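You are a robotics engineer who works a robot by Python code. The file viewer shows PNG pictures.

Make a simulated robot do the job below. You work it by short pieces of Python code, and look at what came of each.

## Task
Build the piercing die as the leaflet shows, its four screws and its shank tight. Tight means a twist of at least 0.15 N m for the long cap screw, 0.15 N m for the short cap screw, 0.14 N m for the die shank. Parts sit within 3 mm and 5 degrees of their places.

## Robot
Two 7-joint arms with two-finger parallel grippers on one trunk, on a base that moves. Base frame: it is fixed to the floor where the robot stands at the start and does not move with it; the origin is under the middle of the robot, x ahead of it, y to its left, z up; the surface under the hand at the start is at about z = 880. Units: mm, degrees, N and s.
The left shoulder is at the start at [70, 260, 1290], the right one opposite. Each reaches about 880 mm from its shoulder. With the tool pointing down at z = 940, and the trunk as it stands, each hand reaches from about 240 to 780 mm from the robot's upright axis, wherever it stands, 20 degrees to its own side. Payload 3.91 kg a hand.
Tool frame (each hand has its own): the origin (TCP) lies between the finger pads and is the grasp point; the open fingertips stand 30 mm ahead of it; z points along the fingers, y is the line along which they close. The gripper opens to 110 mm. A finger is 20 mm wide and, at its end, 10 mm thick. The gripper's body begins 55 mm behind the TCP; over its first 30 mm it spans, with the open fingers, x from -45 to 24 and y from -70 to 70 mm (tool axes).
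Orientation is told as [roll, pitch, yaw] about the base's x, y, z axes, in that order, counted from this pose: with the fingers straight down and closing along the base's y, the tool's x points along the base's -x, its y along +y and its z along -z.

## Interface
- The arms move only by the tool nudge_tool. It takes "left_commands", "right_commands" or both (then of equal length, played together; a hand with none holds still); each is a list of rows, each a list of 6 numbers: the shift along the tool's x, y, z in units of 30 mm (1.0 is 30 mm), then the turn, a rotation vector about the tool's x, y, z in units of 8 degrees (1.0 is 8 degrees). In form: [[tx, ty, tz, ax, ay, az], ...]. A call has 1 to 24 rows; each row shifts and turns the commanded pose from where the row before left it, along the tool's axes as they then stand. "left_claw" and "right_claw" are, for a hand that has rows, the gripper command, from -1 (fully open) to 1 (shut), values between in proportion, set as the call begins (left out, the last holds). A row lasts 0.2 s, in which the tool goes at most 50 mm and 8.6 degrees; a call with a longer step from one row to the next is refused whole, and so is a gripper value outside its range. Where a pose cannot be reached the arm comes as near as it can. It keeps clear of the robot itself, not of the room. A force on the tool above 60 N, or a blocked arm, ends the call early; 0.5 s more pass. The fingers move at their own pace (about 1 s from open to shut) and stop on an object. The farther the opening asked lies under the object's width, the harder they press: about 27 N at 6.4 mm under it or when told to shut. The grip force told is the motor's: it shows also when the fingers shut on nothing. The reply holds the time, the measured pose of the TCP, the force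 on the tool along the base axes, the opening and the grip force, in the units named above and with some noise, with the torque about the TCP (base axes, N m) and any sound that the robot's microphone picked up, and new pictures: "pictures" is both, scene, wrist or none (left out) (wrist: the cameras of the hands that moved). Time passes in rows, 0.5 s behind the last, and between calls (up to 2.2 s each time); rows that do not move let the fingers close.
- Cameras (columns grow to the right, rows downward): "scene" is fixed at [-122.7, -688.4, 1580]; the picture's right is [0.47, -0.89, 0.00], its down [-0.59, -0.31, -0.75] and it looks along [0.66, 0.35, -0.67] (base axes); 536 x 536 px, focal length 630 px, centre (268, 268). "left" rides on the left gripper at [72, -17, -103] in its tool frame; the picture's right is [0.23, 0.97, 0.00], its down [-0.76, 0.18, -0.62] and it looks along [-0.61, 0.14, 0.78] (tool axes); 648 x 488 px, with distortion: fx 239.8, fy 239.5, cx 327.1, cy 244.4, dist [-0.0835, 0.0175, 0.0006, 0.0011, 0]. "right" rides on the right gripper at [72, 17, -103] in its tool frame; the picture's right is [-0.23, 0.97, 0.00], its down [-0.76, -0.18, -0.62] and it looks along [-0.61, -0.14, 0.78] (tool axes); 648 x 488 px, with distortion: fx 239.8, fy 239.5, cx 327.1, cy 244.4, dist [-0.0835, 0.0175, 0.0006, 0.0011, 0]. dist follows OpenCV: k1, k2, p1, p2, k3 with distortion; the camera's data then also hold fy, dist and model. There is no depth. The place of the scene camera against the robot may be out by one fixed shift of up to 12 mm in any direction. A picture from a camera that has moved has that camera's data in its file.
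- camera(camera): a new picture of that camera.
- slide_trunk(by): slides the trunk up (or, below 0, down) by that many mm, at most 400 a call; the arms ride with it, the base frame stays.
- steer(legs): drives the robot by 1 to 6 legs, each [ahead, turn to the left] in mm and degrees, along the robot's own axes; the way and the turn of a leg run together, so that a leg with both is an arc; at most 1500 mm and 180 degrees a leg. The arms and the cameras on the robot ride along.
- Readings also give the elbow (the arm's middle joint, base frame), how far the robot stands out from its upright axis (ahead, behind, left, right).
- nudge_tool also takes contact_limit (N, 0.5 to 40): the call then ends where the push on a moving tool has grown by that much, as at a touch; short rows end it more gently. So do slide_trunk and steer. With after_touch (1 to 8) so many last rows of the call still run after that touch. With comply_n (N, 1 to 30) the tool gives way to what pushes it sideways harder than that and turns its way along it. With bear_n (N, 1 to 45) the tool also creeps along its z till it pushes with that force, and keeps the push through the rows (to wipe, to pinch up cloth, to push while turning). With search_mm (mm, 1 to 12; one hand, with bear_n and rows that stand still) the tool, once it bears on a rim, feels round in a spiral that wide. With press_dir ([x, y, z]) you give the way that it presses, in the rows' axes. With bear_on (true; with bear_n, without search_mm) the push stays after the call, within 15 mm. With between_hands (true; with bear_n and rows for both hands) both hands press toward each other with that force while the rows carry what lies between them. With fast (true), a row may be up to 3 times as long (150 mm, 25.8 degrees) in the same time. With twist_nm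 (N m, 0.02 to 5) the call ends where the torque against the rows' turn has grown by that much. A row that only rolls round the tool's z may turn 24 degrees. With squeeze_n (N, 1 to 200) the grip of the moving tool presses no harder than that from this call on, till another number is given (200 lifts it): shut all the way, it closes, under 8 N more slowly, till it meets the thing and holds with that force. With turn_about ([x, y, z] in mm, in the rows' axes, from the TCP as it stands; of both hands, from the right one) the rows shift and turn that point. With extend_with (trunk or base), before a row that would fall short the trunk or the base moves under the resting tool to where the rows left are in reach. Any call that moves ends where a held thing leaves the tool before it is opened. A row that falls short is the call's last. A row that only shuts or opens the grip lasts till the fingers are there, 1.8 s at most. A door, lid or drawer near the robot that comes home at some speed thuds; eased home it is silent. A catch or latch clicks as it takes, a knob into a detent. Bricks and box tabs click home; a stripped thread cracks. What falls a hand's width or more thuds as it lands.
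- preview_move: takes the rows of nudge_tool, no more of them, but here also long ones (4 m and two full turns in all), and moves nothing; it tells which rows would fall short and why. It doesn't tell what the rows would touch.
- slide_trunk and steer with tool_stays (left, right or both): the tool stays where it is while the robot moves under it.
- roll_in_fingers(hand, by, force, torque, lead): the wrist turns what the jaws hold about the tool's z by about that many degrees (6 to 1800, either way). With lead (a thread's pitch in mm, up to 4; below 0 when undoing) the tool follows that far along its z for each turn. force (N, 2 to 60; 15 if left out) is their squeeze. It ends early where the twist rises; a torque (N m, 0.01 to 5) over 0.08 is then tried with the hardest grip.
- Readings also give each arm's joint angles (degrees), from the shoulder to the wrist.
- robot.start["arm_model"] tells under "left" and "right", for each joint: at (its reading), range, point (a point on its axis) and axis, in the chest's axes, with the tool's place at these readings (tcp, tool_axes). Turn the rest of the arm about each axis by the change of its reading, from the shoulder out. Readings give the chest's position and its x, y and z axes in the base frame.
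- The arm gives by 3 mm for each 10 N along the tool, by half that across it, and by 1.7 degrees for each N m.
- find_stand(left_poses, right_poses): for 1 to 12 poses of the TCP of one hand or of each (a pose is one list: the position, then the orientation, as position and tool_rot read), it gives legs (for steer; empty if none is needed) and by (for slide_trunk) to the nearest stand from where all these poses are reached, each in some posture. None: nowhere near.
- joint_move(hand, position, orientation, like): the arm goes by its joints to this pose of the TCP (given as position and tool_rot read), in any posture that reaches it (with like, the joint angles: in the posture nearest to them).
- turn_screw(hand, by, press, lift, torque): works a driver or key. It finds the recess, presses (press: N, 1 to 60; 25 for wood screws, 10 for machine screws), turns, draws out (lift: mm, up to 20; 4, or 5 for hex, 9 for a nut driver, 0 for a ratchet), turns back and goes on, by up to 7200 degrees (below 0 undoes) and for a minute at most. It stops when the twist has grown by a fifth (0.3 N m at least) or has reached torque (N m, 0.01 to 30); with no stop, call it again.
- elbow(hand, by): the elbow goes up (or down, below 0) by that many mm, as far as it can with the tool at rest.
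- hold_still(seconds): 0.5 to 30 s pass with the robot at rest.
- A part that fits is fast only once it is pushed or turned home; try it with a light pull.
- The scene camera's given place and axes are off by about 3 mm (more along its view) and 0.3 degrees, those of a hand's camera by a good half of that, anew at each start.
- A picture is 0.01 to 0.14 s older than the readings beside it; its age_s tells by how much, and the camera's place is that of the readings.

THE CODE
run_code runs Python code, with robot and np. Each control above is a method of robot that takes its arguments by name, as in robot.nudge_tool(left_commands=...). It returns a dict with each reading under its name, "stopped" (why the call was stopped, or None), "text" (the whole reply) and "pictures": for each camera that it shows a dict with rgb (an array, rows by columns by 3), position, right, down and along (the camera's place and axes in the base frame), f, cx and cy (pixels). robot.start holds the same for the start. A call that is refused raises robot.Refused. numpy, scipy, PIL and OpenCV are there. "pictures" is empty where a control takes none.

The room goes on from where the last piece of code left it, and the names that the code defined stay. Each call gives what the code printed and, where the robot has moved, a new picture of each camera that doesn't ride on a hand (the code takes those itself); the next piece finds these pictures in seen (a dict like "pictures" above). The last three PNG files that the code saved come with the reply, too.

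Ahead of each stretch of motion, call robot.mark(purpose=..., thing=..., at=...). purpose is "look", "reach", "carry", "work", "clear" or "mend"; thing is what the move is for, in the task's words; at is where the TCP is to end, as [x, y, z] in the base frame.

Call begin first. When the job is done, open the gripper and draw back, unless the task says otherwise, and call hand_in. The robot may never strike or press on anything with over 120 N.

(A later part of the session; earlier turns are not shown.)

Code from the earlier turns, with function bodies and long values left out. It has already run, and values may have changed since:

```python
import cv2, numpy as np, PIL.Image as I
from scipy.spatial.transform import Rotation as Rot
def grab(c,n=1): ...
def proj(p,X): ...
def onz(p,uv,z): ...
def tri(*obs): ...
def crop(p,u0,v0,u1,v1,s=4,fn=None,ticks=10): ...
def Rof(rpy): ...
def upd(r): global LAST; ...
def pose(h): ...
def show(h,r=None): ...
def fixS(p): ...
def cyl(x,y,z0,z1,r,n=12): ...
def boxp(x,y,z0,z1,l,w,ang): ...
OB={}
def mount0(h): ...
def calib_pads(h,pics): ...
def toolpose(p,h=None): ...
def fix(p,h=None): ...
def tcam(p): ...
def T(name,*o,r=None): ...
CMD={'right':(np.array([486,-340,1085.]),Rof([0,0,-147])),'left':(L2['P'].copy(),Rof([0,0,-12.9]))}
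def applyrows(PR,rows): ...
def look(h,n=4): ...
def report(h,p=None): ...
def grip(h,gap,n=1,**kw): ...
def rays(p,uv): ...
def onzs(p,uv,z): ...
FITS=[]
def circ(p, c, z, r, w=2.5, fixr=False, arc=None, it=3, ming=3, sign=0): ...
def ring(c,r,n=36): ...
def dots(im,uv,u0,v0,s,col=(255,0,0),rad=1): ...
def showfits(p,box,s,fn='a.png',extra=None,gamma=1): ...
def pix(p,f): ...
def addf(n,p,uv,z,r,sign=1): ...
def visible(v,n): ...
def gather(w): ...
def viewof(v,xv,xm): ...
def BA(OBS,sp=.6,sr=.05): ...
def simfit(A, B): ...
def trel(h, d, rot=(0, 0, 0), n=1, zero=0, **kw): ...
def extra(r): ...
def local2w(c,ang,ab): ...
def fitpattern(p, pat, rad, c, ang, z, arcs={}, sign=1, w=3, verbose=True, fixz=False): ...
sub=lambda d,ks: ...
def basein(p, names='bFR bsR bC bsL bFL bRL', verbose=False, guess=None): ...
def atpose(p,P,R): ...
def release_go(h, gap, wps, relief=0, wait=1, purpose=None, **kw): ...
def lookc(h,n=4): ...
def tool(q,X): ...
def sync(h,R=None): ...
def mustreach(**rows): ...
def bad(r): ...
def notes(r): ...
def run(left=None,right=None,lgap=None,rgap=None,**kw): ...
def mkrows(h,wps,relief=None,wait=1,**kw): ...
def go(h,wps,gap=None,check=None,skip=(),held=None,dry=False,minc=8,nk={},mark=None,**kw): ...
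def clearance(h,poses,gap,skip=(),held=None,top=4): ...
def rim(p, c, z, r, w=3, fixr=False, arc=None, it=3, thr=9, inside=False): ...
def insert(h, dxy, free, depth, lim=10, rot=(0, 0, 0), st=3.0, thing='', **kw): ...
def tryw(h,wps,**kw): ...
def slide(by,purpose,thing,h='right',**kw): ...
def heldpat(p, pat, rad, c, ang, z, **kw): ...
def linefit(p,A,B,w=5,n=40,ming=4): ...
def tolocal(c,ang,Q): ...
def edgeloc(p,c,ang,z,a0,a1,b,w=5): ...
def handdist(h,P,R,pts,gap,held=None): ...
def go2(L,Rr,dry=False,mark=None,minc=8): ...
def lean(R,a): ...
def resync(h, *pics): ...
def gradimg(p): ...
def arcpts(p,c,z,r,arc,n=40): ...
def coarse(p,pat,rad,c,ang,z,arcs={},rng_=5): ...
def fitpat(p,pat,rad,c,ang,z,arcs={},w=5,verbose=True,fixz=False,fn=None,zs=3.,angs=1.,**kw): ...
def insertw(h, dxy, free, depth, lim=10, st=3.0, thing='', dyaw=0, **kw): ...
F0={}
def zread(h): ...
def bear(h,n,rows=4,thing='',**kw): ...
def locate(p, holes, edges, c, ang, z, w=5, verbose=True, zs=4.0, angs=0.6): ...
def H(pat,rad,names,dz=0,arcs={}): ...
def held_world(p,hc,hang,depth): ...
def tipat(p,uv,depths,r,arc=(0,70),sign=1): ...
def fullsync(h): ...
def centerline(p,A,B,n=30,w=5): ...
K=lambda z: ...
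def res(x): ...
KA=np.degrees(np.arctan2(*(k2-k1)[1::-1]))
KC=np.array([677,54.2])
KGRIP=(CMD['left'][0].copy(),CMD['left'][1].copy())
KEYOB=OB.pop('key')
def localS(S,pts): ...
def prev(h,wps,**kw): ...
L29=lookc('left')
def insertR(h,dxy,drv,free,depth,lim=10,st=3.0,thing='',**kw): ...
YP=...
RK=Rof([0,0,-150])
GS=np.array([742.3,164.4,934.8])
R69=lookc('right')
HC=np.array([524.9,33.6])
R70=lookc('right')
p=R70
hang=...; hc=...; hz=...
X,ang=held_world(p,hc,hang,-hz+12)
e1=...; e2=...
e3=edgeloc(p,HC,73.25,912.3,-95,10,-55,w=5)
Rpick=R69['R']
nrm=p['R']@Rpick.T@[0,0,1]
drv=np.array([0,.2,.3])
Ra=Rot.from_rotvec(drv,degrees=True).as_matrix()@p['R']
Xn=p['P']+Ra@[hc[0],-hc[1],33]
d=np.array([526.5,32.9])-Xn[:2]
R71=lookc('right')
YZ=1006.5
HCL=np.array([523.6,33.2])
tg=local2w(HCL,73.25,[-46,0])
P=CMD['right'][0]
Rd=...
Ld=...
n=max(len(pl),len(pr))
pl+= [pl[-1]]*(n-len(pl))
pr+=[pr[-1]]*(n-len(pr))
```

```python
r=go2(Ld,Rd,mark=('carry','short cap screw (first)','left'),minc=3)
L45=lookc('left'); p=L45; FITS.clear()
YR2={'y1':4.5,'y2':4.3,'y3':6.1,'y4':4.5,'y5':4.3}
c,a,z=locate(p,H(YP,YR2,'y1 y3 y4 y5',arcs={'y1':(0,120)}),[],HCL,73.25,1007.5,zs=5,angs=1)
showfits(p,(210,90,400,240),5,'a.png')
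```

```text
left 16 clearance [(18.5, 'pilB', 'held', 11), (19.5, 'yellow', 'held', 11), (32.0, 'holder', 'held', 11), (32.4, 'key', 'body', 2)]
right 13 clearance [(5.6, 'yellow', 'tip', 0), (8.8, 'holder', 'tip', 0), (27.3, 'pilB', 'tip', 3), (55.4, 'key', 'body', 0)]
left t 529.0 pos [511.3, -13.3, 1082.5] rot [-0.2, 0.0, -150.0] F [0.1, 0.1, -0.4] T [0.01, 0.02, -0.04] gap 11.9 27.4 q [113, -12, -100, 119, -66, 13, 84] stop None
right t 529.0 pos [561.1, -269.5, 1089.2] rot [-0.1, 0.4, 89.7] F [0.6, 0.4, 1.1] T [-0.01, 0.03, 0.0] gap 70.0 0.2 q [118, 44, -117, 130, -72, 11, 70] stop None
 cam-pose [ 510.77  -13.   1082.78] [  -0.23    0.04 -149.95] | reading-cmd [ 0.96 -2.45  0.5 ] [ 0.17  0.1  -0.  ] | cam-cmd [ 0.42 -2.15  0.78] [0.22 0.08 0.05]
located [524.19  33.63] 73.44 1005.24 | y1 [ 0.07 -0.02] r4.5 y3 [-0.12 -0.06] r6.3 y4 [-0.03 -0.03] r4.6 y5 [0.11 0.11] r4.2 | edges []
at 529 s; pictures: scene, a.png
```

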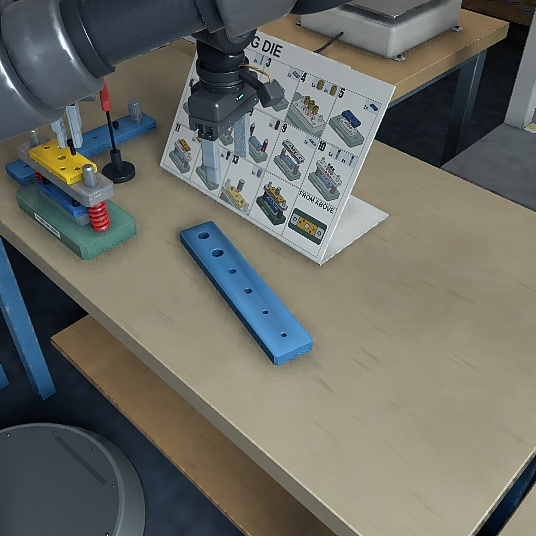

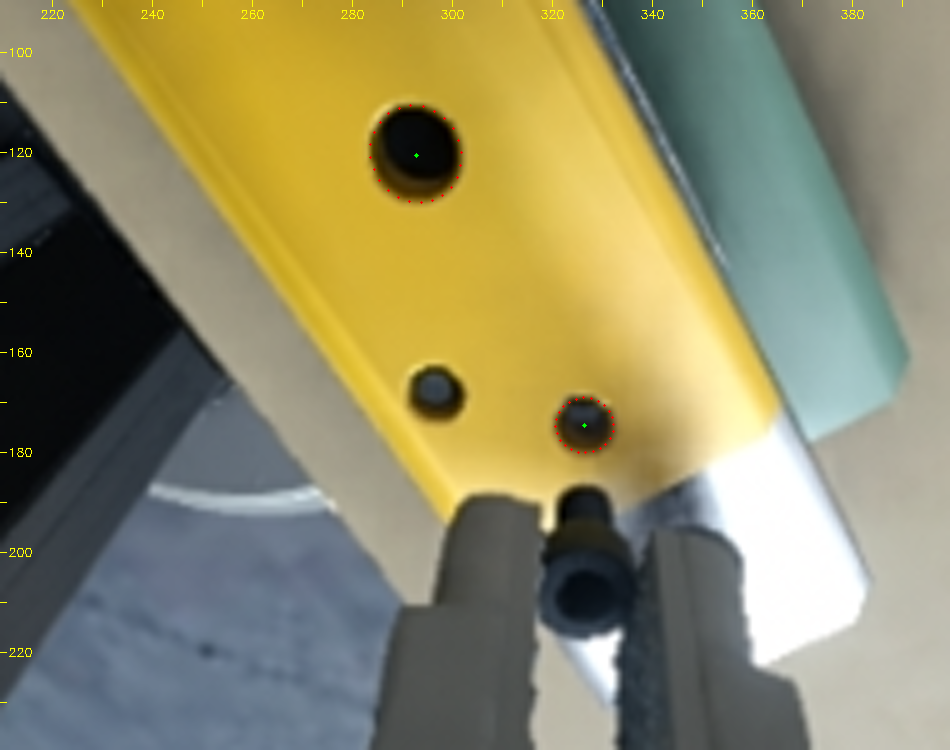

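```python
t=tipat(p,(326.3,191.5),[46,48,50,52],3.9,arc=(0,75),sign=1)
t2=tipat(p,(326.7,208.3),[23,24,25],3.4,arc=None,sign=1)
print(local2w(c,a,[-46,0]), [ (p['P']+p['R']@x).round(2) for x in t])
S=fixS(grab('scene'))
im=crop(S,40,110,100,190,12)
dots(im,proj(S,np.array([pose('left')[0]-[0,0,d] for d in (30,40,50,60)])),40,110,12,(255,0,0),2)
I.fromarray(im).save('b.png')
```

```text
tip [array([ 1.11,  0.13, 46.  ]), array([ 0.23,  0.33, 48.  ]), array([-0.66,  0.53, 50.  ]), array([-1.54,  0.75, 52.  ])]
tip [array([ 1.  ,  0.27, 23.  ]), array([ 0.41,  0.4 , 24.  ]), array([-0.2 ,  0.52, 25.  ])]
[511.08 -10.46] [array([ 511.3 ,  -10.25, 1036.  ]), array([ 510.64,  -10.85, 1034.  ]), array([ 509.96,  -11.47, 1032.  ]), array([ 509.31,  -12.09, 1030.  ])]
at 529 s; pictures: b.png
```

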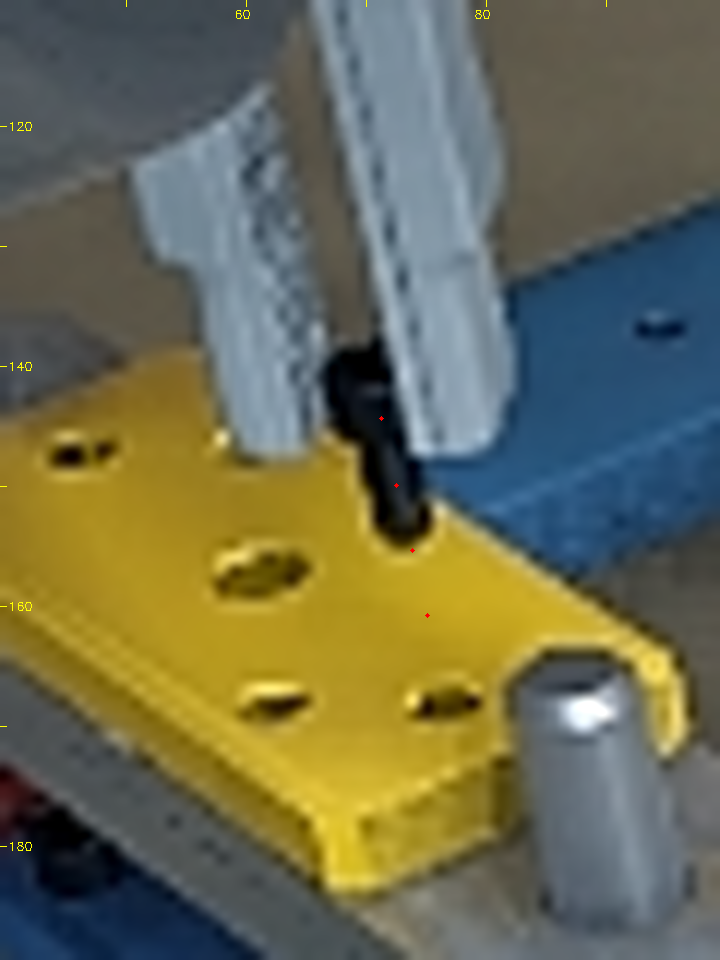

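```python
F0['left']=-.3
r=insertw('left',(.4,.4),22,22,lim=6,st=2.0,thing='short cap screw (first)')
L46=lookc('left')
I.fromarray(crop(L46,260,130,400,260,6)).save('a.png')
print({n:handdist('left',*CMD['left'],OB[n],20) for n in ('pilB','pilA','key')})
```

```text
left t 532.3 pos [511.6, -11.7, 1043.4] rot [-0.2, 0.1, -150.0] F [-0.5, 1.8, 1.1] T [0.0, 0.0, 0.02] gap 11.9 27.4 q [109, -14, -104, 118, -65, 8, 84] stop stopped in row 11 (left hand): the force on the tool changed by as much as was asked; the commanded pose now lies on the row's line, as far along as the tool got
  >> stopped in row 11 (left hand): the force on the tool changed by as much as was asked; the commanded pose now lies on the row's line, as far along as the tool got
went down 39.0 of 44
 cam-pose [ 511.65  -12.54 1043.81] [  -0.26    0.01 -149.9 ] | reading-cmd [ 0.86 -1.25  0.44] [0.22 0.01 0.  ] | cam-cmd [ 0.9  -2.09  0.84] [0.23 0.12 0.1 ]
{'pilB': (np.float64(8.653490672357075), 'tip'), 'pilA': (np.float64(94.4274730275079), 'body'), 'key': (np.float64(94.9338250555586), 'wrist')}
at 532 s; pictures: scene, a.png
```

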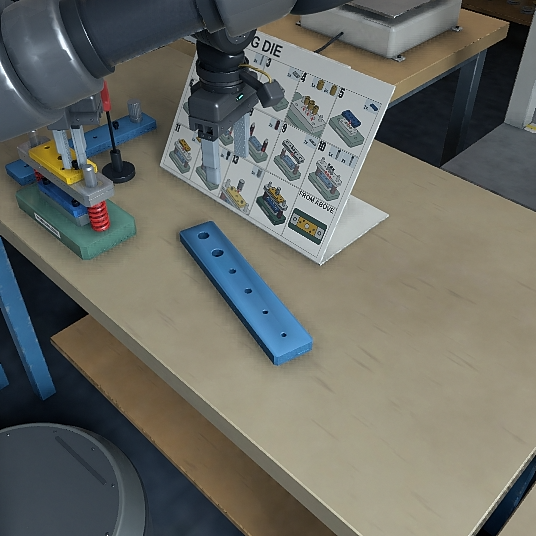

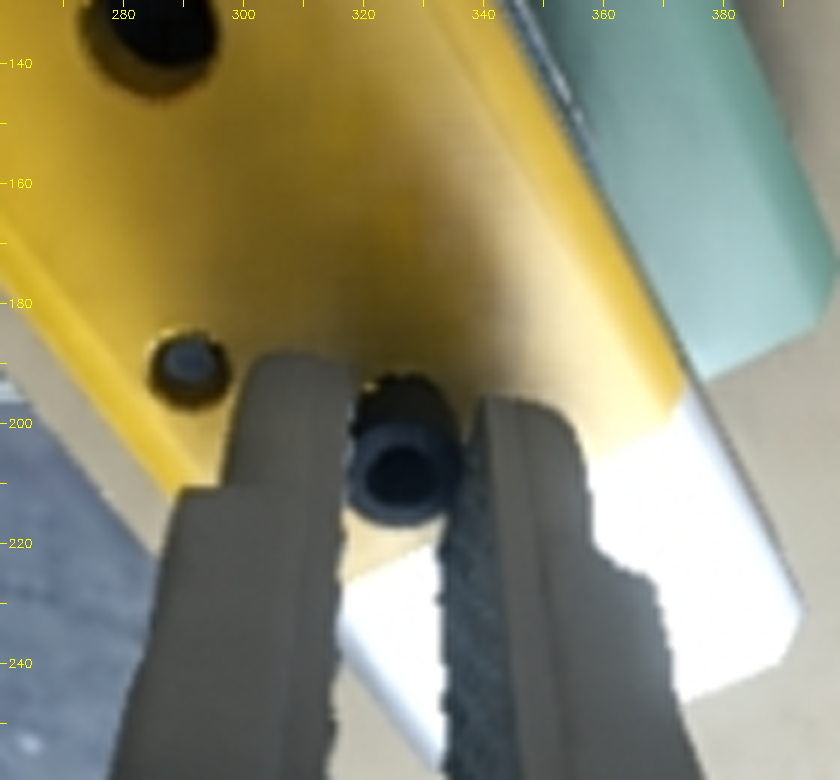

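```python
P=CMD['left'][0]
robot.mark(purpose='work',thing='short cap screw (first)',at=(P-[0,0,4]).round(1).tolist())
r=upd(robot.roll_in_fingers(hand='left',by=1440,force=15,lead=1.25)); show('left'); notes(r); print(r['text'][:500])
fullsync('left'); L47=lookc('left')
I.fromarray(crop(L47,260,130,400,260,6)).save('a.png')
```

```text
left t 591.1 pos [511.1, -11.8, 1039.0] rot [0.1, -0.3, -30.8] F [0.0, 0.5, 0.2] T [0.01, 0.02, 0.01] gap 20.8 0.1 q [101, -12, -98, 118, -76, 5, -158] stop None
  >> left_mean force: [0.25, 0.08, 0.15]
  >> right_mean force: [-0.16, 0.14, -0.07]
  >> fingers rolled: 1140.0
  >> strokes: 7
time_s: 591.1
left_position: [511.1, -11.8, 1039.0]
left_tool_rot: [0.1, -0.3, -30.8]
left_wrist_force: [0.0, 0.5, 0.2]
left_mean force: [0.25, 0.08, 0.15]
left_wrist_torque: [0.01, 0.02, 0.01]
left_finger_gap: 20.8
left_finger_force: 0.1
left_joint angles: [101.3, -12.2, -98.0, 117.7, -75.9, 4.8, -158.2]
left_elbow: [662.3, 158.0, 1360.1]
right_position: [560.8, -269.7, 1089.2]
right_tool_rot: [-0.1, 0.4, 89.7]
right_wrist_force: [-0.5, -0.4, -0.3]
right_mean force: [-0.16, 0.14, -0.07]
right_w
 cam-pose [ 512.05  -11.38 1038.55] [  0.19  -0.15 -30.67] | reading-cmd [-0.48 -0.21  0.23] [-0.08 -0.04 -0.06] | cam-cmd [ 0.48  0.21 -0.23] [0.08 0.04 0.06]
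at 591 s; pictures: scene, a.png
```

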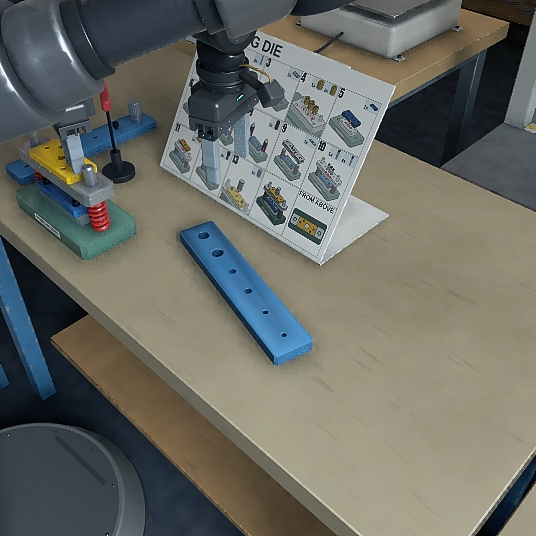

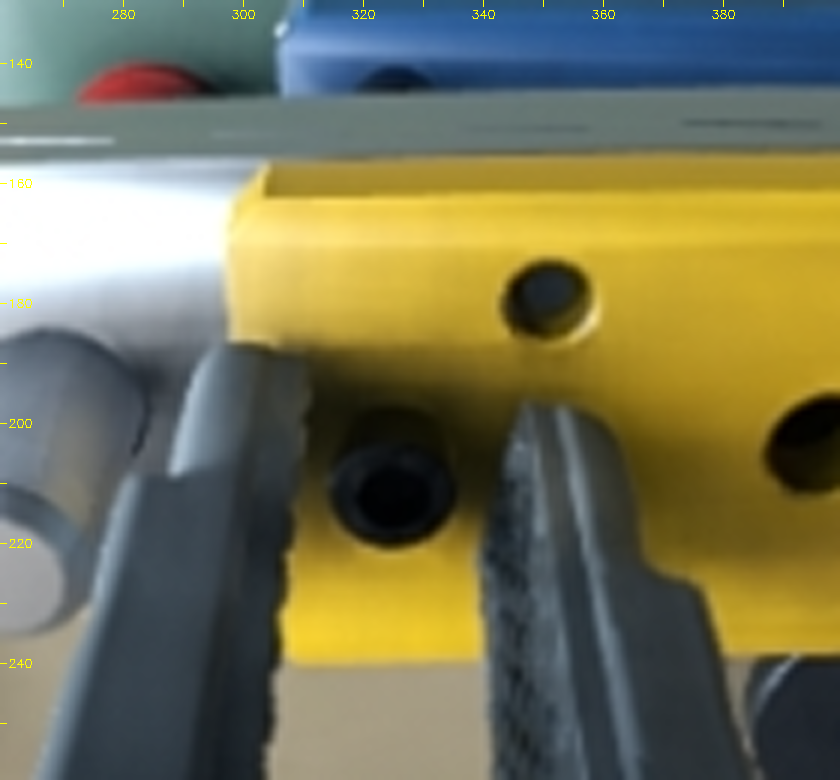

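```python
print(r['text'][-520:]); print(r['stopped'])
p=L47; FITS.clear()
c,a,z=locate(p,H(YP,YR2,'y2 y3 y4'),[],(525,32.5),73.25,1006,zs=3,angs=.5)
h=local2w(c,a,[-46,0]); print(h)
for dz in (7,8,9,10,11): print(dz,circ(p,h,z+dz,6.4,w=3,arc=(180,80),sign=1,fixr=True)[:2]-h)
showfits(p,(260,130,420,260),6,'a.png',gamma=.6)
```

```text
ht_mean force: [-0.16, 0.14, -0.07]
right_wrist_torque: [-0.03, -0.01, -0.01]
right_finger_gap: 70.0
right_finger_force: 0.2
right_joint angles: [118.0, 43.6, -116.8, 129.6, -72.5, 10.9, 70.3]
right_elbow: [430.1, -455.5, 1418.6]
trunk travel left (down, up): [-806.0, 134.0]
robot x, y, heading: [212.2, 112.3, -12.8]
stands out: [506.0, 284.0, 328.0, 579.0]
chest position: [214.6, 108.8, 1294.6]
chest axes: [[0.9748, -0.2232, -0.0001], [0.2232, 0.9748, 0.0002], [0.0, -0.0002, 1.0]]
fingers rolled: 1140.0
strokes: 7
None
located [526.95  31.56] 73.72 1005.57 | y2 [0.01 0.1 ] r4.8 y3 [-0.1  -0.46] r6.1 y4 [0.05 0.05] r4.6 | edges []
[514.06 -12.59]
7 [ 0.51 -0.4 ]
8 [-0.12 -0.19]
9 [-0.76  0.01]
10 [-1.4   0.23]
11 [-2.03  0.44]
at 591 s; pictures: a.png
```

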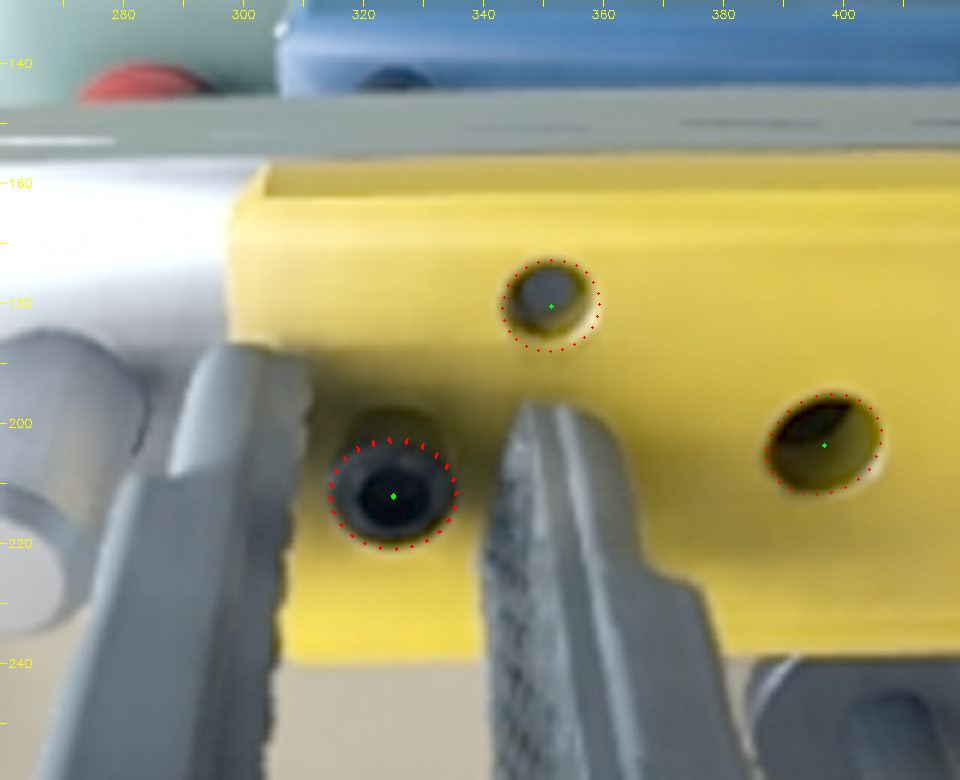

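```python
OB['ss1']=cyl(511.5,-11.5,YZ,YZ+8.5,6.5)
OB['shank']=cyl(840,133,897,948,16)
P=CMD['left'][0]; RK2=Rof([0,0,70])
wps=[(P[0],P[1],1085),(600,95,1098),(720,165,1095),(790,152,1020),(np.array([792,149.3,962.]),RK2)]
r=go('left',wps,gap=26,skip=('ss1',),rotspan=(.1,.95),rad=30,mark=('reach','short cap screw (second)'),minc=2)
L48=lookc('left'); p=L48; FITS.clear()
I.fromarray(crop(p,200,90,400,250,4)).save('a.png')
```

```text
clearance [(2.2, 'yellow', 'tip', 0), (3.4, 'pilB', 'tip', 0), (11.4, 'shank', 'fing', 16), (14.7, 'holder', 'tip', 0)]
left t 594.7 pos [793.3, 149.5, 960.3] rot [-0.1, -0.1, 70.1] F [0.4, 0.8, -0.1] T [0.0, 0.03, -0.03] gap 25.7 0.2 q [96, 18, -117, 89, -65, 6, -116] stop None
 cam-pose [793.69 150.06 960.6 ] [-0.04 -0.01 70.05] | reading-cmd [ 1.3  0.2 -1.7] [ 0.06 -0.13  0.1 ] | cam-cmd [ 1.69  0.76 -1.4 ] [-0.01 -0.04  0.05]
at 595 s; pictures: scene, a.png
```

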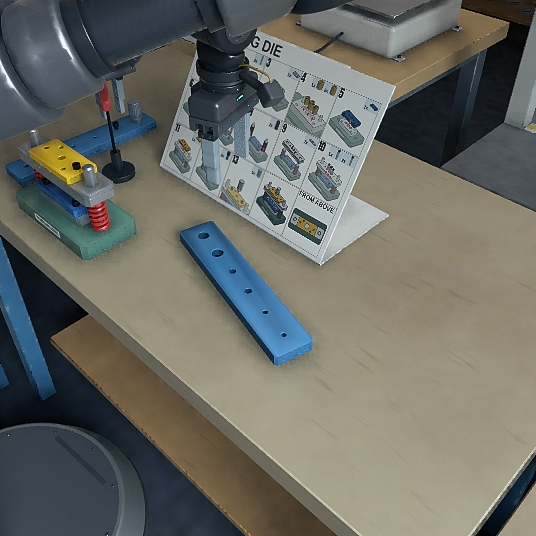

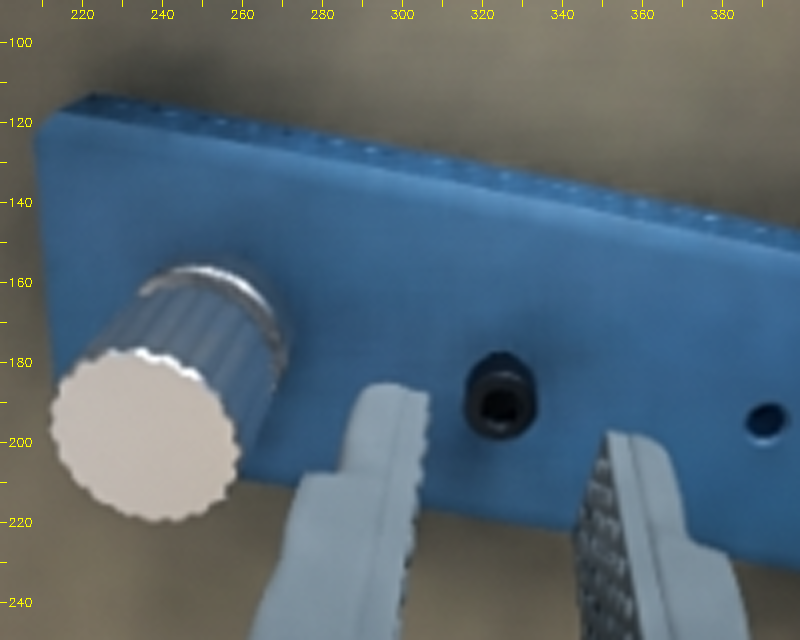

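```python
FITS.clear()
for z in (910,912,914):
    print(circ(p,onz(p,(324.5,191),z),z,6.5,w=2.5,arc=(180,100),sign=1), circ(p,onz(p,(324.6,190.7),z),z,3.3,w=2,sign=1))
print('empty hole',circ(p,onz(p,(391,195),898.5),898.5,4,w=2,sign=1))
for z in (940,944,948): print('shank',circ(p,onz(p,(236,198),z),z,14,w=4,sign=-1))
print(tri((L48,(235.8,198)),(L29,(628,86))))
showfits(p,(200,140,350,230),6,'a.png')
```

```text
[793.13 150.75 910.     6.54   0.03  50.  ] [793.03 150.51 910.     3.25   0.08  60.  ]
[792.99 149.78 912.     6.45   0.03  50.  ] [792.9  149.54 912.     3.2    0.08  60.  ]
[792.85 148.81 914.     6.37   0.07  50.  ] [792.76 148.57 914.     3.17   0.08  60.  ]
empty hole [743.8  165.02 898.5    3.66   0.08  60.  ]
shank [843.19 134.73 940.    13.73   0.23  60.  ]
shank [841.23 132.82 944.    13.29   0.19  60.  ]
shank [839.3  130.95 948.    12.82   0.21  60.  ]
(array([842.21, 133.14, 941.85]), [0.33, 0.33])
at 595 s; pictures: a.png
```

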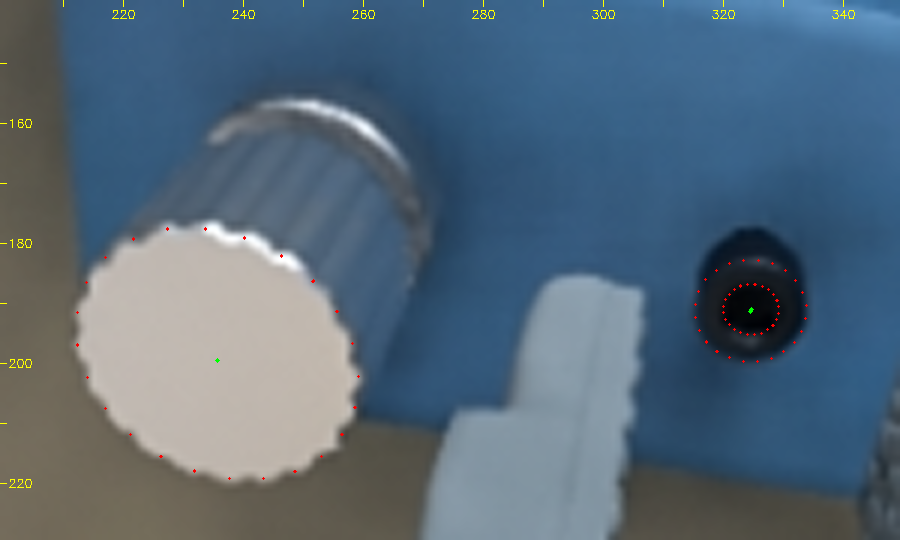

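```python
OB['shank']=cyl(842,133.5,897,942,14.5)
GS=np.array([792.8,149.7,936.2])
r=go('left',[(GS,RK2)],step=15,minc=5,mark=('reach','short cap screw (second)'))
r=grip('left',0)
tg=local2w((525.3,32.5),73.25,[46,0]); print(tg)
RK3=Rof([0,0,110])
wps=[(GS[0],GS[1],1000),(760,165,1085),(640,120,1102),(570,80,1095),(np.r_[tg,1082.],RK3)]
r=go('left',wps,held=[-7,7,-7,7,24,50],skip=('rackL',),rad=30,rotspan=(.35,1),mark=('carry','short cap screw (second)'))
L49=lookc('left'); p=L49; FITS.clear()
c,a,z=locate(p,H(YP,YR2,'y2 y3 y4 y5',arcs={'y4':(0,120)}),[],(525.3,32.5),73.25,1007,zs=5,angs=1)
t=tipat(p,(326.3,191.5),[47,48,49],3.9,arc=(0,75),sign=1)
t2=tipat(p,(326.7,208.3),[23,24,25],3.4,arc=None,sign=1)
showfits(p,(250,60,440,240),5,'a.png')
```

```text
clearance [(9.2, 'rackL', 'tip', 3), (9.6, 'shank', 'fing', 3), (43.8, 'key', 'joint', 2), (75.4, 'leaflet', 'cam', 3)]
left t 595.7 pos [793.0, 150.0, 936.7] rot [-0.1, 0.0, 69.9] F [0.1, -0.3, -0.1] T [-0.01, 0.02, 0.01] gap 25.7 0.1 q [94, 18, -118, 87, -63, 5, -118] stop None
left t 596.2 pos [793.1, 149.9, 936.7] rot [-0.1, 0.0, 69.9] F [0.2, 0.0, 0.2] T [-0.01, 0.0, 0.02] gap 11.6 26.9 q [94, 18, -118, 87, -63, 5, -118] stop None
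  >> left_mean force: [0.09, -0.13, 0.48]
  >> right_mean force: [-0.04, 0.49, -0.09]
[538.56  76.55]
clearance [(16.7, 'shank', 'fing', 0), (19.3, 'pilA', 'held', 10), (25.5, 'yellow', 'held', 11), (37.5, 'key', 'tip', 6)]
left t 598.9 pos [539.3, 76.5, 1082.7] rot [0.0, 0.0, 110.0] F [0.7, 0.5, -0.6] T [0.01, 0.03, 0.01] gap 11.6 27.5 q [113, 1, -102, 134, -66, 9, -15] stop None
 cam-pose [ 540.22   76.75 1082.04] [  0.03   0.05 110.04] | reading-cmd [ 0.74 -0.05  0.7 ] [ 0. -0. -0.] | cam-cmd [1.67 0.2  0.04] [-0.06  0.01  0.04]
located [524.84  32.78] 73.61 1007.05 | y2 [-0.01 -0.01] r4.4 y3 [0.   0.03] r6.2 y4 [-0.01  0.01] r4.6 y5 [ 0.01 -0.03] r4.4 | edges []
tip [array([ 0.43, -0.47, 47.  ]), array([-0.03, -0.38, 48.  ]), array([-0.48, -0.3 , 49.  ])]
tip [array([ 1.33,  0.46, 23.  ]), array([ 0.76,  0.55, 24.  ]), array([ 0.18,  0.65, 25.  ])]
at 599 s; pictures: scene, a.png
```

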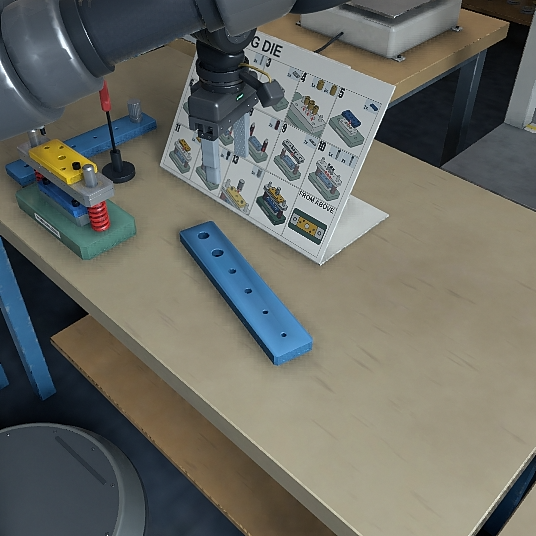

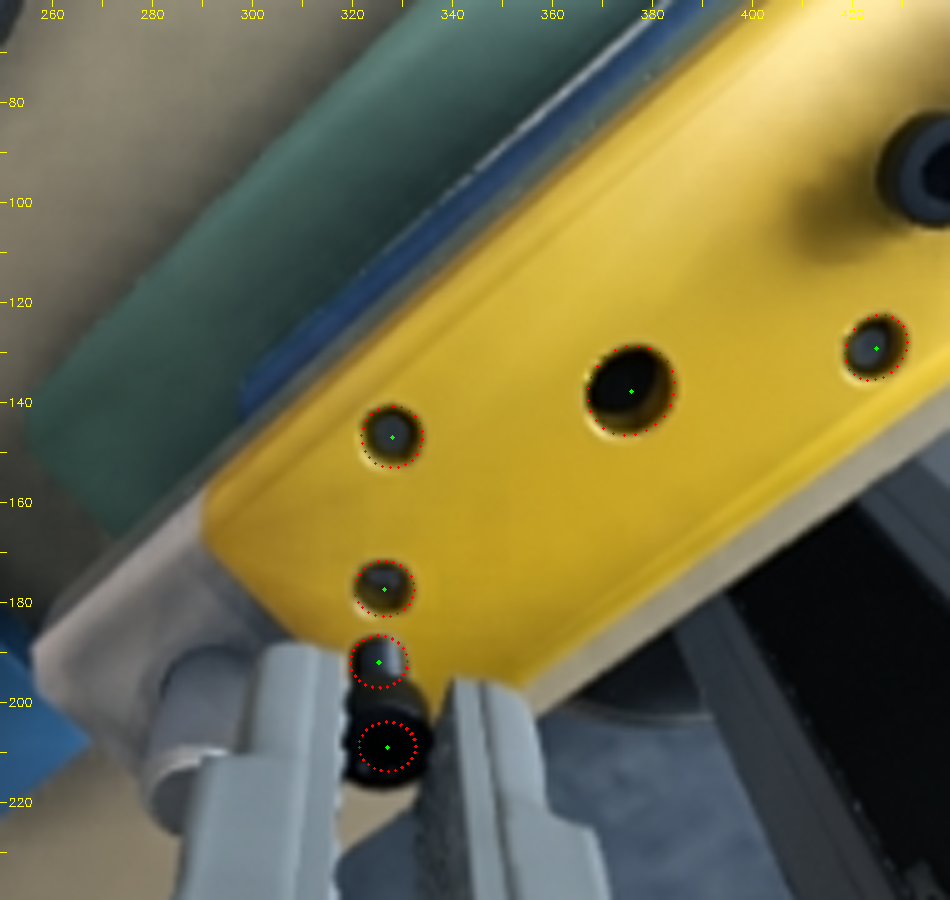

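```python
tipw=p['P']+p['R']@[.15,.15,48]; d=local2w(c,a,[46,0])-tipw[:2]; print(d)
r=insertw('left',d,20,22,lim=6,st=2.0,thing='short cap screw (second)')
L50=lookc('left')
I.fromarray(crop(L50,260,130,400,260,6)).save('a.png')
print({n:handdist('left',*CMD['left'],OB[n],20) for n in ('pilB','pilA','key')})
```

```text
[-0.65  0.58]
left t 602.3 pos [538.5, 78.6, 1046.3] rot [0.0, 0.0, 109.9] F [-0.5, 0.2, 0.5] T [0.05, 0.02, 0.0] gap 11.6 26.7 q [108, 0, -106, 133, -66, 3, -16] stop stopped in row 11 (left hand): the force on the tool changed by as much as was asked; the commanded pose now lies on the row's line, as far along as the tool got
  >> stopped in row 11 (left hand): the force on the tool changed by as much as was asked; the commanded pose now lies on the row's line, as far along as the tool got
went down 37.0 of 42
 cam-pose [ 539.19   79.24 1044.49] [ -0.07  -0.01 110.01] | reading-cmd [0.59 1.47 1.27] [ 0.  -0.  -0.1] | cam-cmd [ 1.28  2.11 -0.53] [ 0.03 -0.06  0.01]
{'pilB': (np.float64(97.93145684770845), 'fing'), 'pilA': (np.float64(11.867200237785525), 'tip'), 'key': (np.float64(71.71949260484313), 'body')}
at 602 s; pictures: scene, a.png
```

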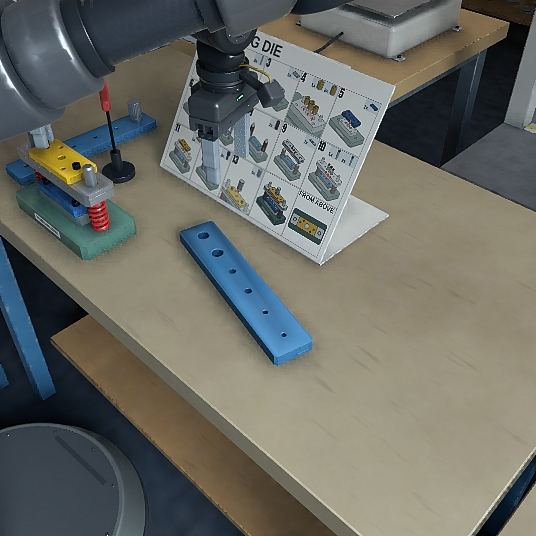

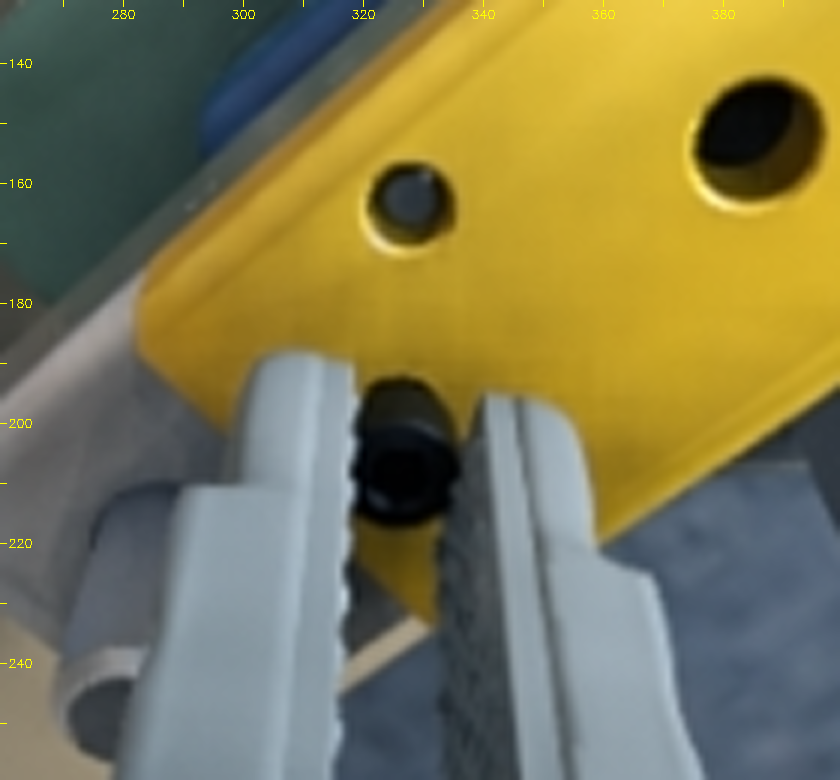

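```python
P=CMD['left'][0]
robot.mark(purpose='work',thing='short cap screw (second)',at=(P-[0,0,4]).round(1).tolist())
r=upd(robot.roll_in_fingers(hand='left',by=1260,force=15,lead=1.25)); show('left'); notes(r); print(r['stopped'])
fullsync('left'); L51=lookc('left')
I.fromarray(crop(L51,220,110,440,280,4)).save('a.png')
print([l for l in r['text'].split('\n') if 'allow' in l]); print(KGRIP,KC,KA)
```

```text
left t 667.0 pos [539.9, 77.7, 1040.6] rot [-0.1, -0.6, -20.9] F [-1.3, 0.6, -0.3] T [-0.05, -0.01, -0.01] gap 20.0 0.0 q [96, 1, -94, 132, -84, 1, -147] stop None
  >> left_mean force: [-0.2, 0.0, -0.74]
  >> right_mean force: [0.08, 0.03, -0.1]
  >> fingers rolled: 1210.0
  >> strokes: 8
None
 cam-pose [ 539.15   77.7  1039.68] [  0.01  -0.54 -20.7 ] | reading-cmd [ 0.37 -0.    0.46] [-0.06 -0.01 -0.1 ] | cam-cmd [-0.37  0.   -0.46] [0.06 0.01 0.1 ]
[]
(array([ 676.78,   54.  , 1047.  ]), array([[ 0.74,  0.67,  0.  ],
       [ 0.67, -0.74, -0.  ],
       [-0.  ,  0.  , -1.  ]])) [677.   54.2] 42.39637337877395
at 667 s; pictures: scene, a.png
```

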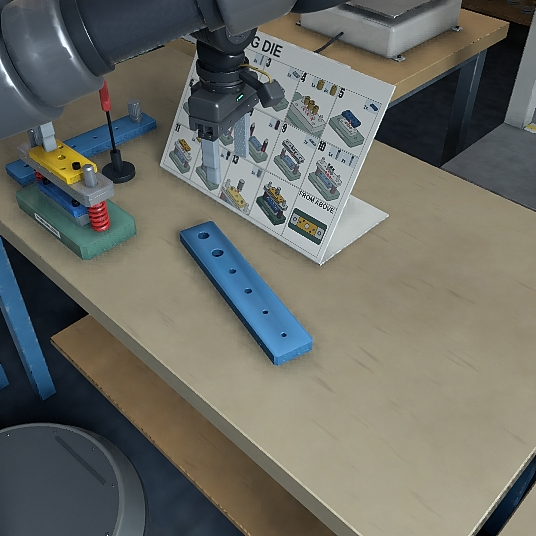

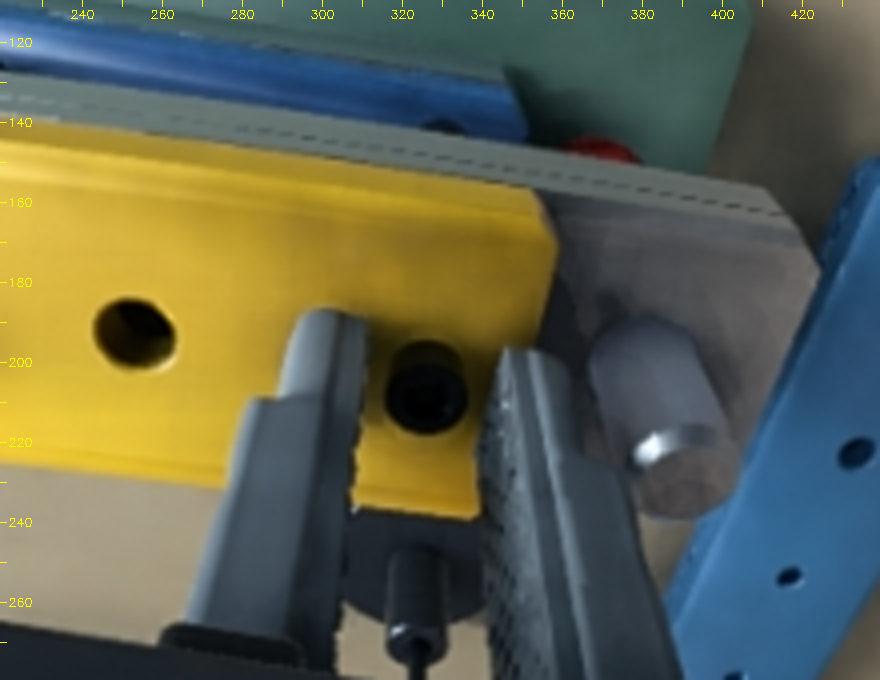

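```python
OB['ss2']=cyl(538.5,77.5,YZ,YZ+8.5,6.5)
P=CMD['left'][0]; RKY=Rof([0,0,42.4])
wps=[(P[0],P[1],1085),(600,68,1110),(np.array([677,54.2,1098.]),RKY)]
rows,ps=mkrows('left',wps,rotspan=(.2,1),rad=25)
clearance('left',ps,20,('ss2',),None)
mustreach(left=rows)
robot.mark(purpose='reach',thing='key',at=[677,54.2,1098.])
r=run(left=rows,lgap=24); CMD['left']=applyrows(CMD['left'],rows)
L52=lookc('left'); p=L52
I.fromarray(crop(p,240,90,420,280,5)).save('a.png')
```

```text
clearance [(3.6, 'yellow', 'tip', 0), (6.2, 'pilA', 'fing', 0), (14.0, 'key', 'tip', 11), (16.1, 'holder', 'tip', 0)]
left t 669.7 pos [677.8, 53.5, 1096.9] rot [0.2, 0.1, 42.5] F [-0.1, -0.5, -0.3] T [-0.01, 0.02, -0.02] gap 24.1 0.1 q [113, 7, -108, 106, -69, 18, -115] stop None
 cam-pose [ 678.08   53.21 1097.09] [ 0.25  0.23 42.52] | reading-cmd [ 0.8 -0.7 -1.1] [0.08 0.21 0.1 ] | cam-cmd [ 1.08 -0.99 -0.91] [0.03 0.33 0.12]
at 670 s; pictures: scene, a.png
```

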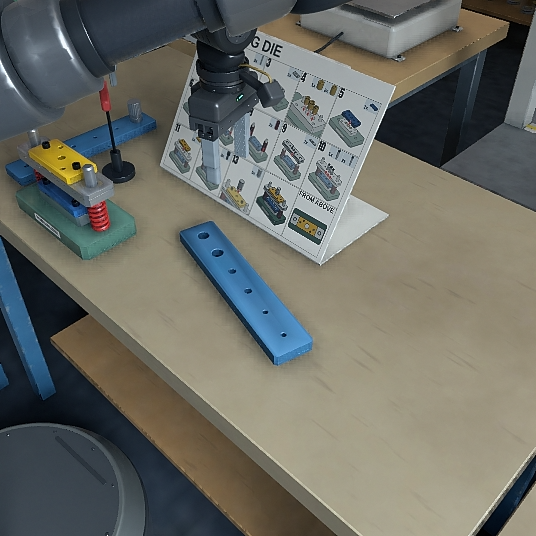

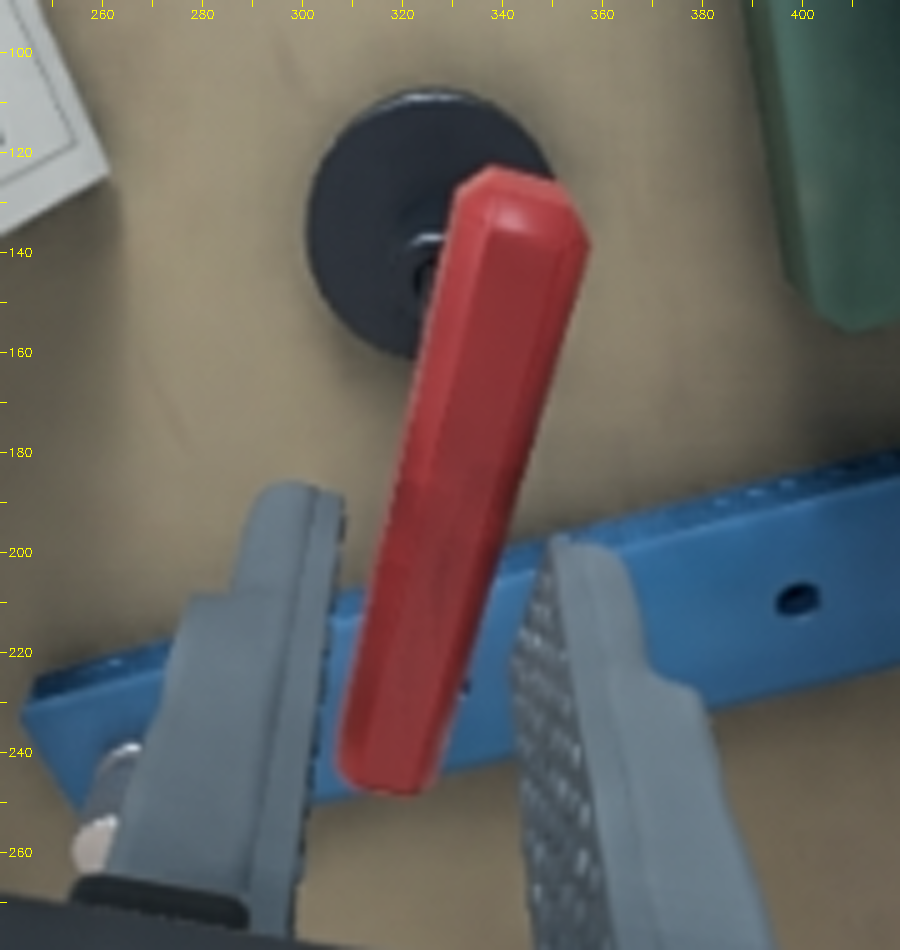

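```python
FITS.clear()
for z in (1046,1050):
    e1=edgeloc(p,KC,KA,z,-30,35,8.5,w=6); e2=edgeloc(p,KC,KA,z,-30,35,-8.5,w=6)
print('stand',circ(p,KC,888,32,w=4,arc=(-90,80),sign=1),circ(p,KC,888,32,w=4,arc=(90,80),sign=1))
for uv,z in [((345,124),1044),((343,137),1055),((317.5,248.5),1053),((317.5,248.5),1050)]: print(uv,tolocal(KC,KA,onz(p,uv,z)))
print('mouth',circ(p,KC,930,9.5,w=3,arc=(50,50),sign=0,fixr=True))
showfits(p,(290,100,370,260),6,'a.png',extra=np.vstack([e1,e2]))
print(len(KEYOB), KEYOB.min(0),KEYOB.max(0))
```

```text
edge b=5.01 slope -0.02 deg res 0.17 n 40
edge b=-11.90 slope -0.11 deg res 0.05 n 40
edge b=5.30 slope -0.02 deg res 0.17 n 40
edge b=-11.15 slope -0.13 deg res 0.05 n 40
stand [681.55  57.08 888.    36.07   0.09  25.  ] [675.85  58.67 888.    33.92   0.17  50.  ]
(345, 124) [-44.05  -1.98]
(343, 137) [-38.87  -1.45]
(317.5, 248.5) [47.8  -4.49]
(317.5, 248.5) [50.23 -4.93]
mouth [677.27  56.46 930.     9.5    0.1   33.  ]
611 [639.45  18.99 880.  ] [ 714.55   89.41 1054.21]
at 670 s; pictures: a.png
```

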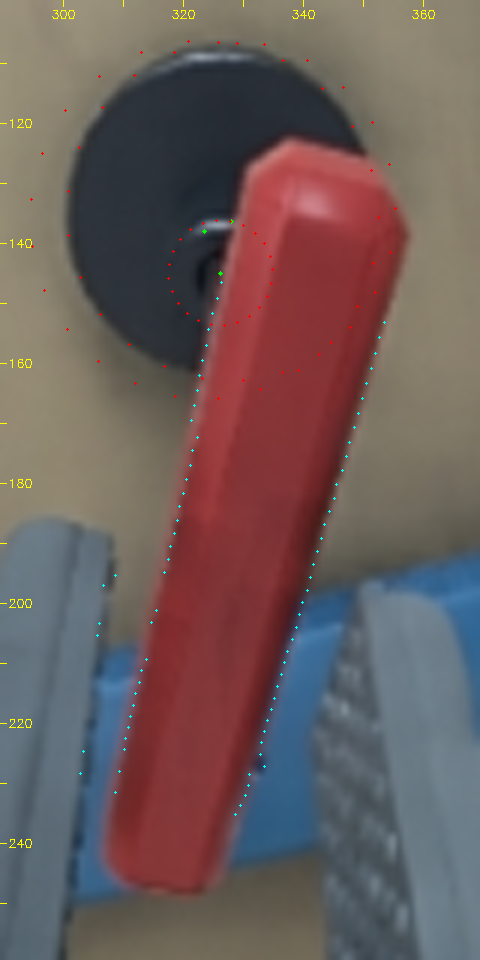

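```python
gk=local2w(KC,KA,[1.8,-2.3]); GK=np.r_[gk,1048.]; print(GK)
r=go('left',[(gk[0],gk[1],1086),(GK,RKY)],gap=32,skip=('key',),step=22,rad=5,mark=('reach','key'))
r=grip('left',0)
L53=lookc('left')
I.fromarray(crop(L53,220,60,440,300,4)).save('a.png')
```

```text
[ 676.78   57.11 1048.  ]
clearance [(84.3, 'yellow', 'tip', 4), (85.8, 'holder', 'tip', 4), (95.4, 'pilA', 'body', 4), (106.6, 'ss2', 'fing', 4)]
left t 670.8 pos [677.4, 55.3, 1046.6] rot [0.2, 0.1, 42.5] F [-0.1, 0.3, 0.1] T [0.0, 0.01, 0.02] gap 31.9 0.0 q [107, 6, -111, 106, -67, 11, -116] stop None
left t 671.6 pos [677.9, 55.2, 1046.5] rot [0.2, 0.1, 42.5] F [0.3, 0.6, -0.1] T [0.01, 0.02, 0.0] gap 15.5 26.5 q [107, 6, -111, 106, -67, 11, -116] stop None
  >> left_mean force: [0.07, -0.2, 0.32]
  >> right_mean force: [0.21, -0.07, -0.02]
 cam-pose [ 676.9    56.07 1047.75] [ 0.32  0.28 42.54] | reading-cmd [ 1.12 -1.91 -1.5 ] [0.08 0.21 0.1 ] | cam-cmd [ 0.13 -1.05 -0.25] [0.05 0.42 0.14]
at 672 s; pictures: scene, a.png
```

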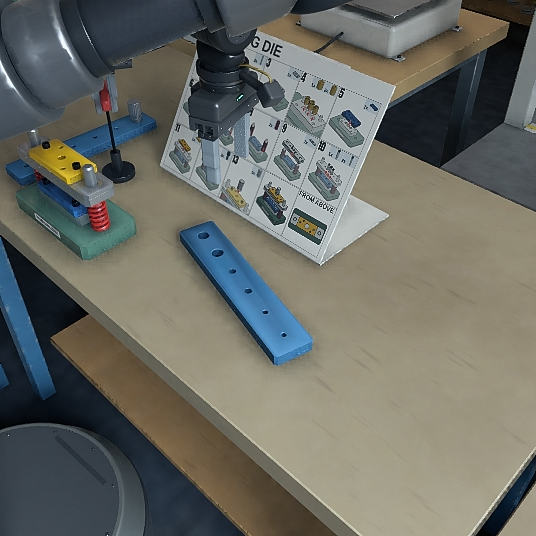

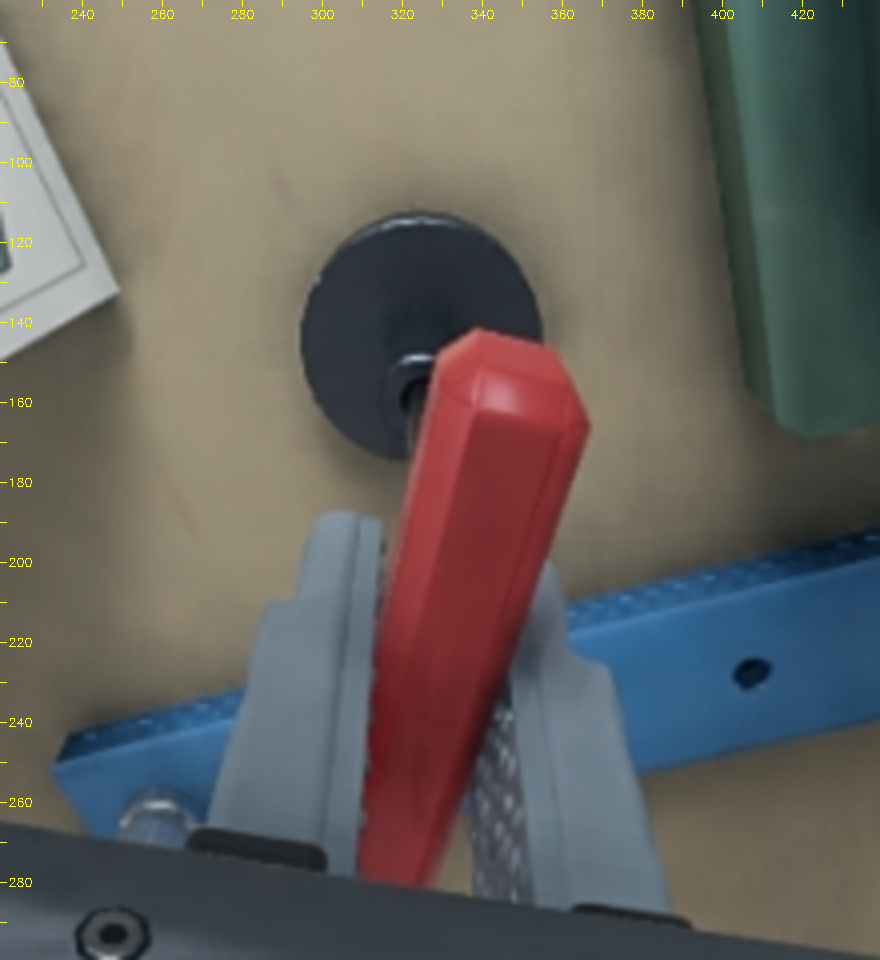

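```python
OB.pop('key',None); OB['kstand']=cyl(677,55,878,930,10)
HELDK=[-4,4,-4,4,0,157]
s1=local2w((524.9,33.0),73.4,[-46,0]); s2=local2w((524.9,33.0),73.4,[46,0]); print(s1,s2)
wps=[(GK[0],GK[1],1125),(640,35,1185),(560,0,1196),(np.r_[s1,1186.],RK3)]
r=go('left',wps,held=HELDK,skip=('kstand',),rad=22,rotspan=(.25,1),mark=('carry','key'))
L54=lookc('left'); p=L54
I.fromarray(crop(p,270,90,380,190,8)).save('a.png')
S=fixS(grab('scene')); I.fromarray(crop(S,20,100,120,200,8)).save('b.png')
```

```text
[511.76 -11.08] [538.04  77.08]
clearance [(14.0, 'ss1', 'held', 12), (22.5, 'yellow', 'held', 12), (23.0, 'pilB', 'held', 12), (35.0, 'holder', 'held', 12)]
left t 674.5 pos [513.1, -10.8, 1184.8] rot [0.1, 0.0, 109.8] F [0.9, -1.0, -1.2] T [0.01, -0.06, 0.02] gap 15.5 27.3 q [124, -7, -90, 117, -69, 28, -18] stop None
 cam-pose [ 512.29  -11.7  1185.65] [ -0.02  -0.12 109.87] | reading-cmd [ 1.34  0.28 -1.2 ] [-0.03  0.09 -0.2 ] | cam-cmd [ 0.53 -0.62 -0.35] [ 0.12  0.03 -0.13]
at 674 s; pictures: scene, a.png, b.png
```

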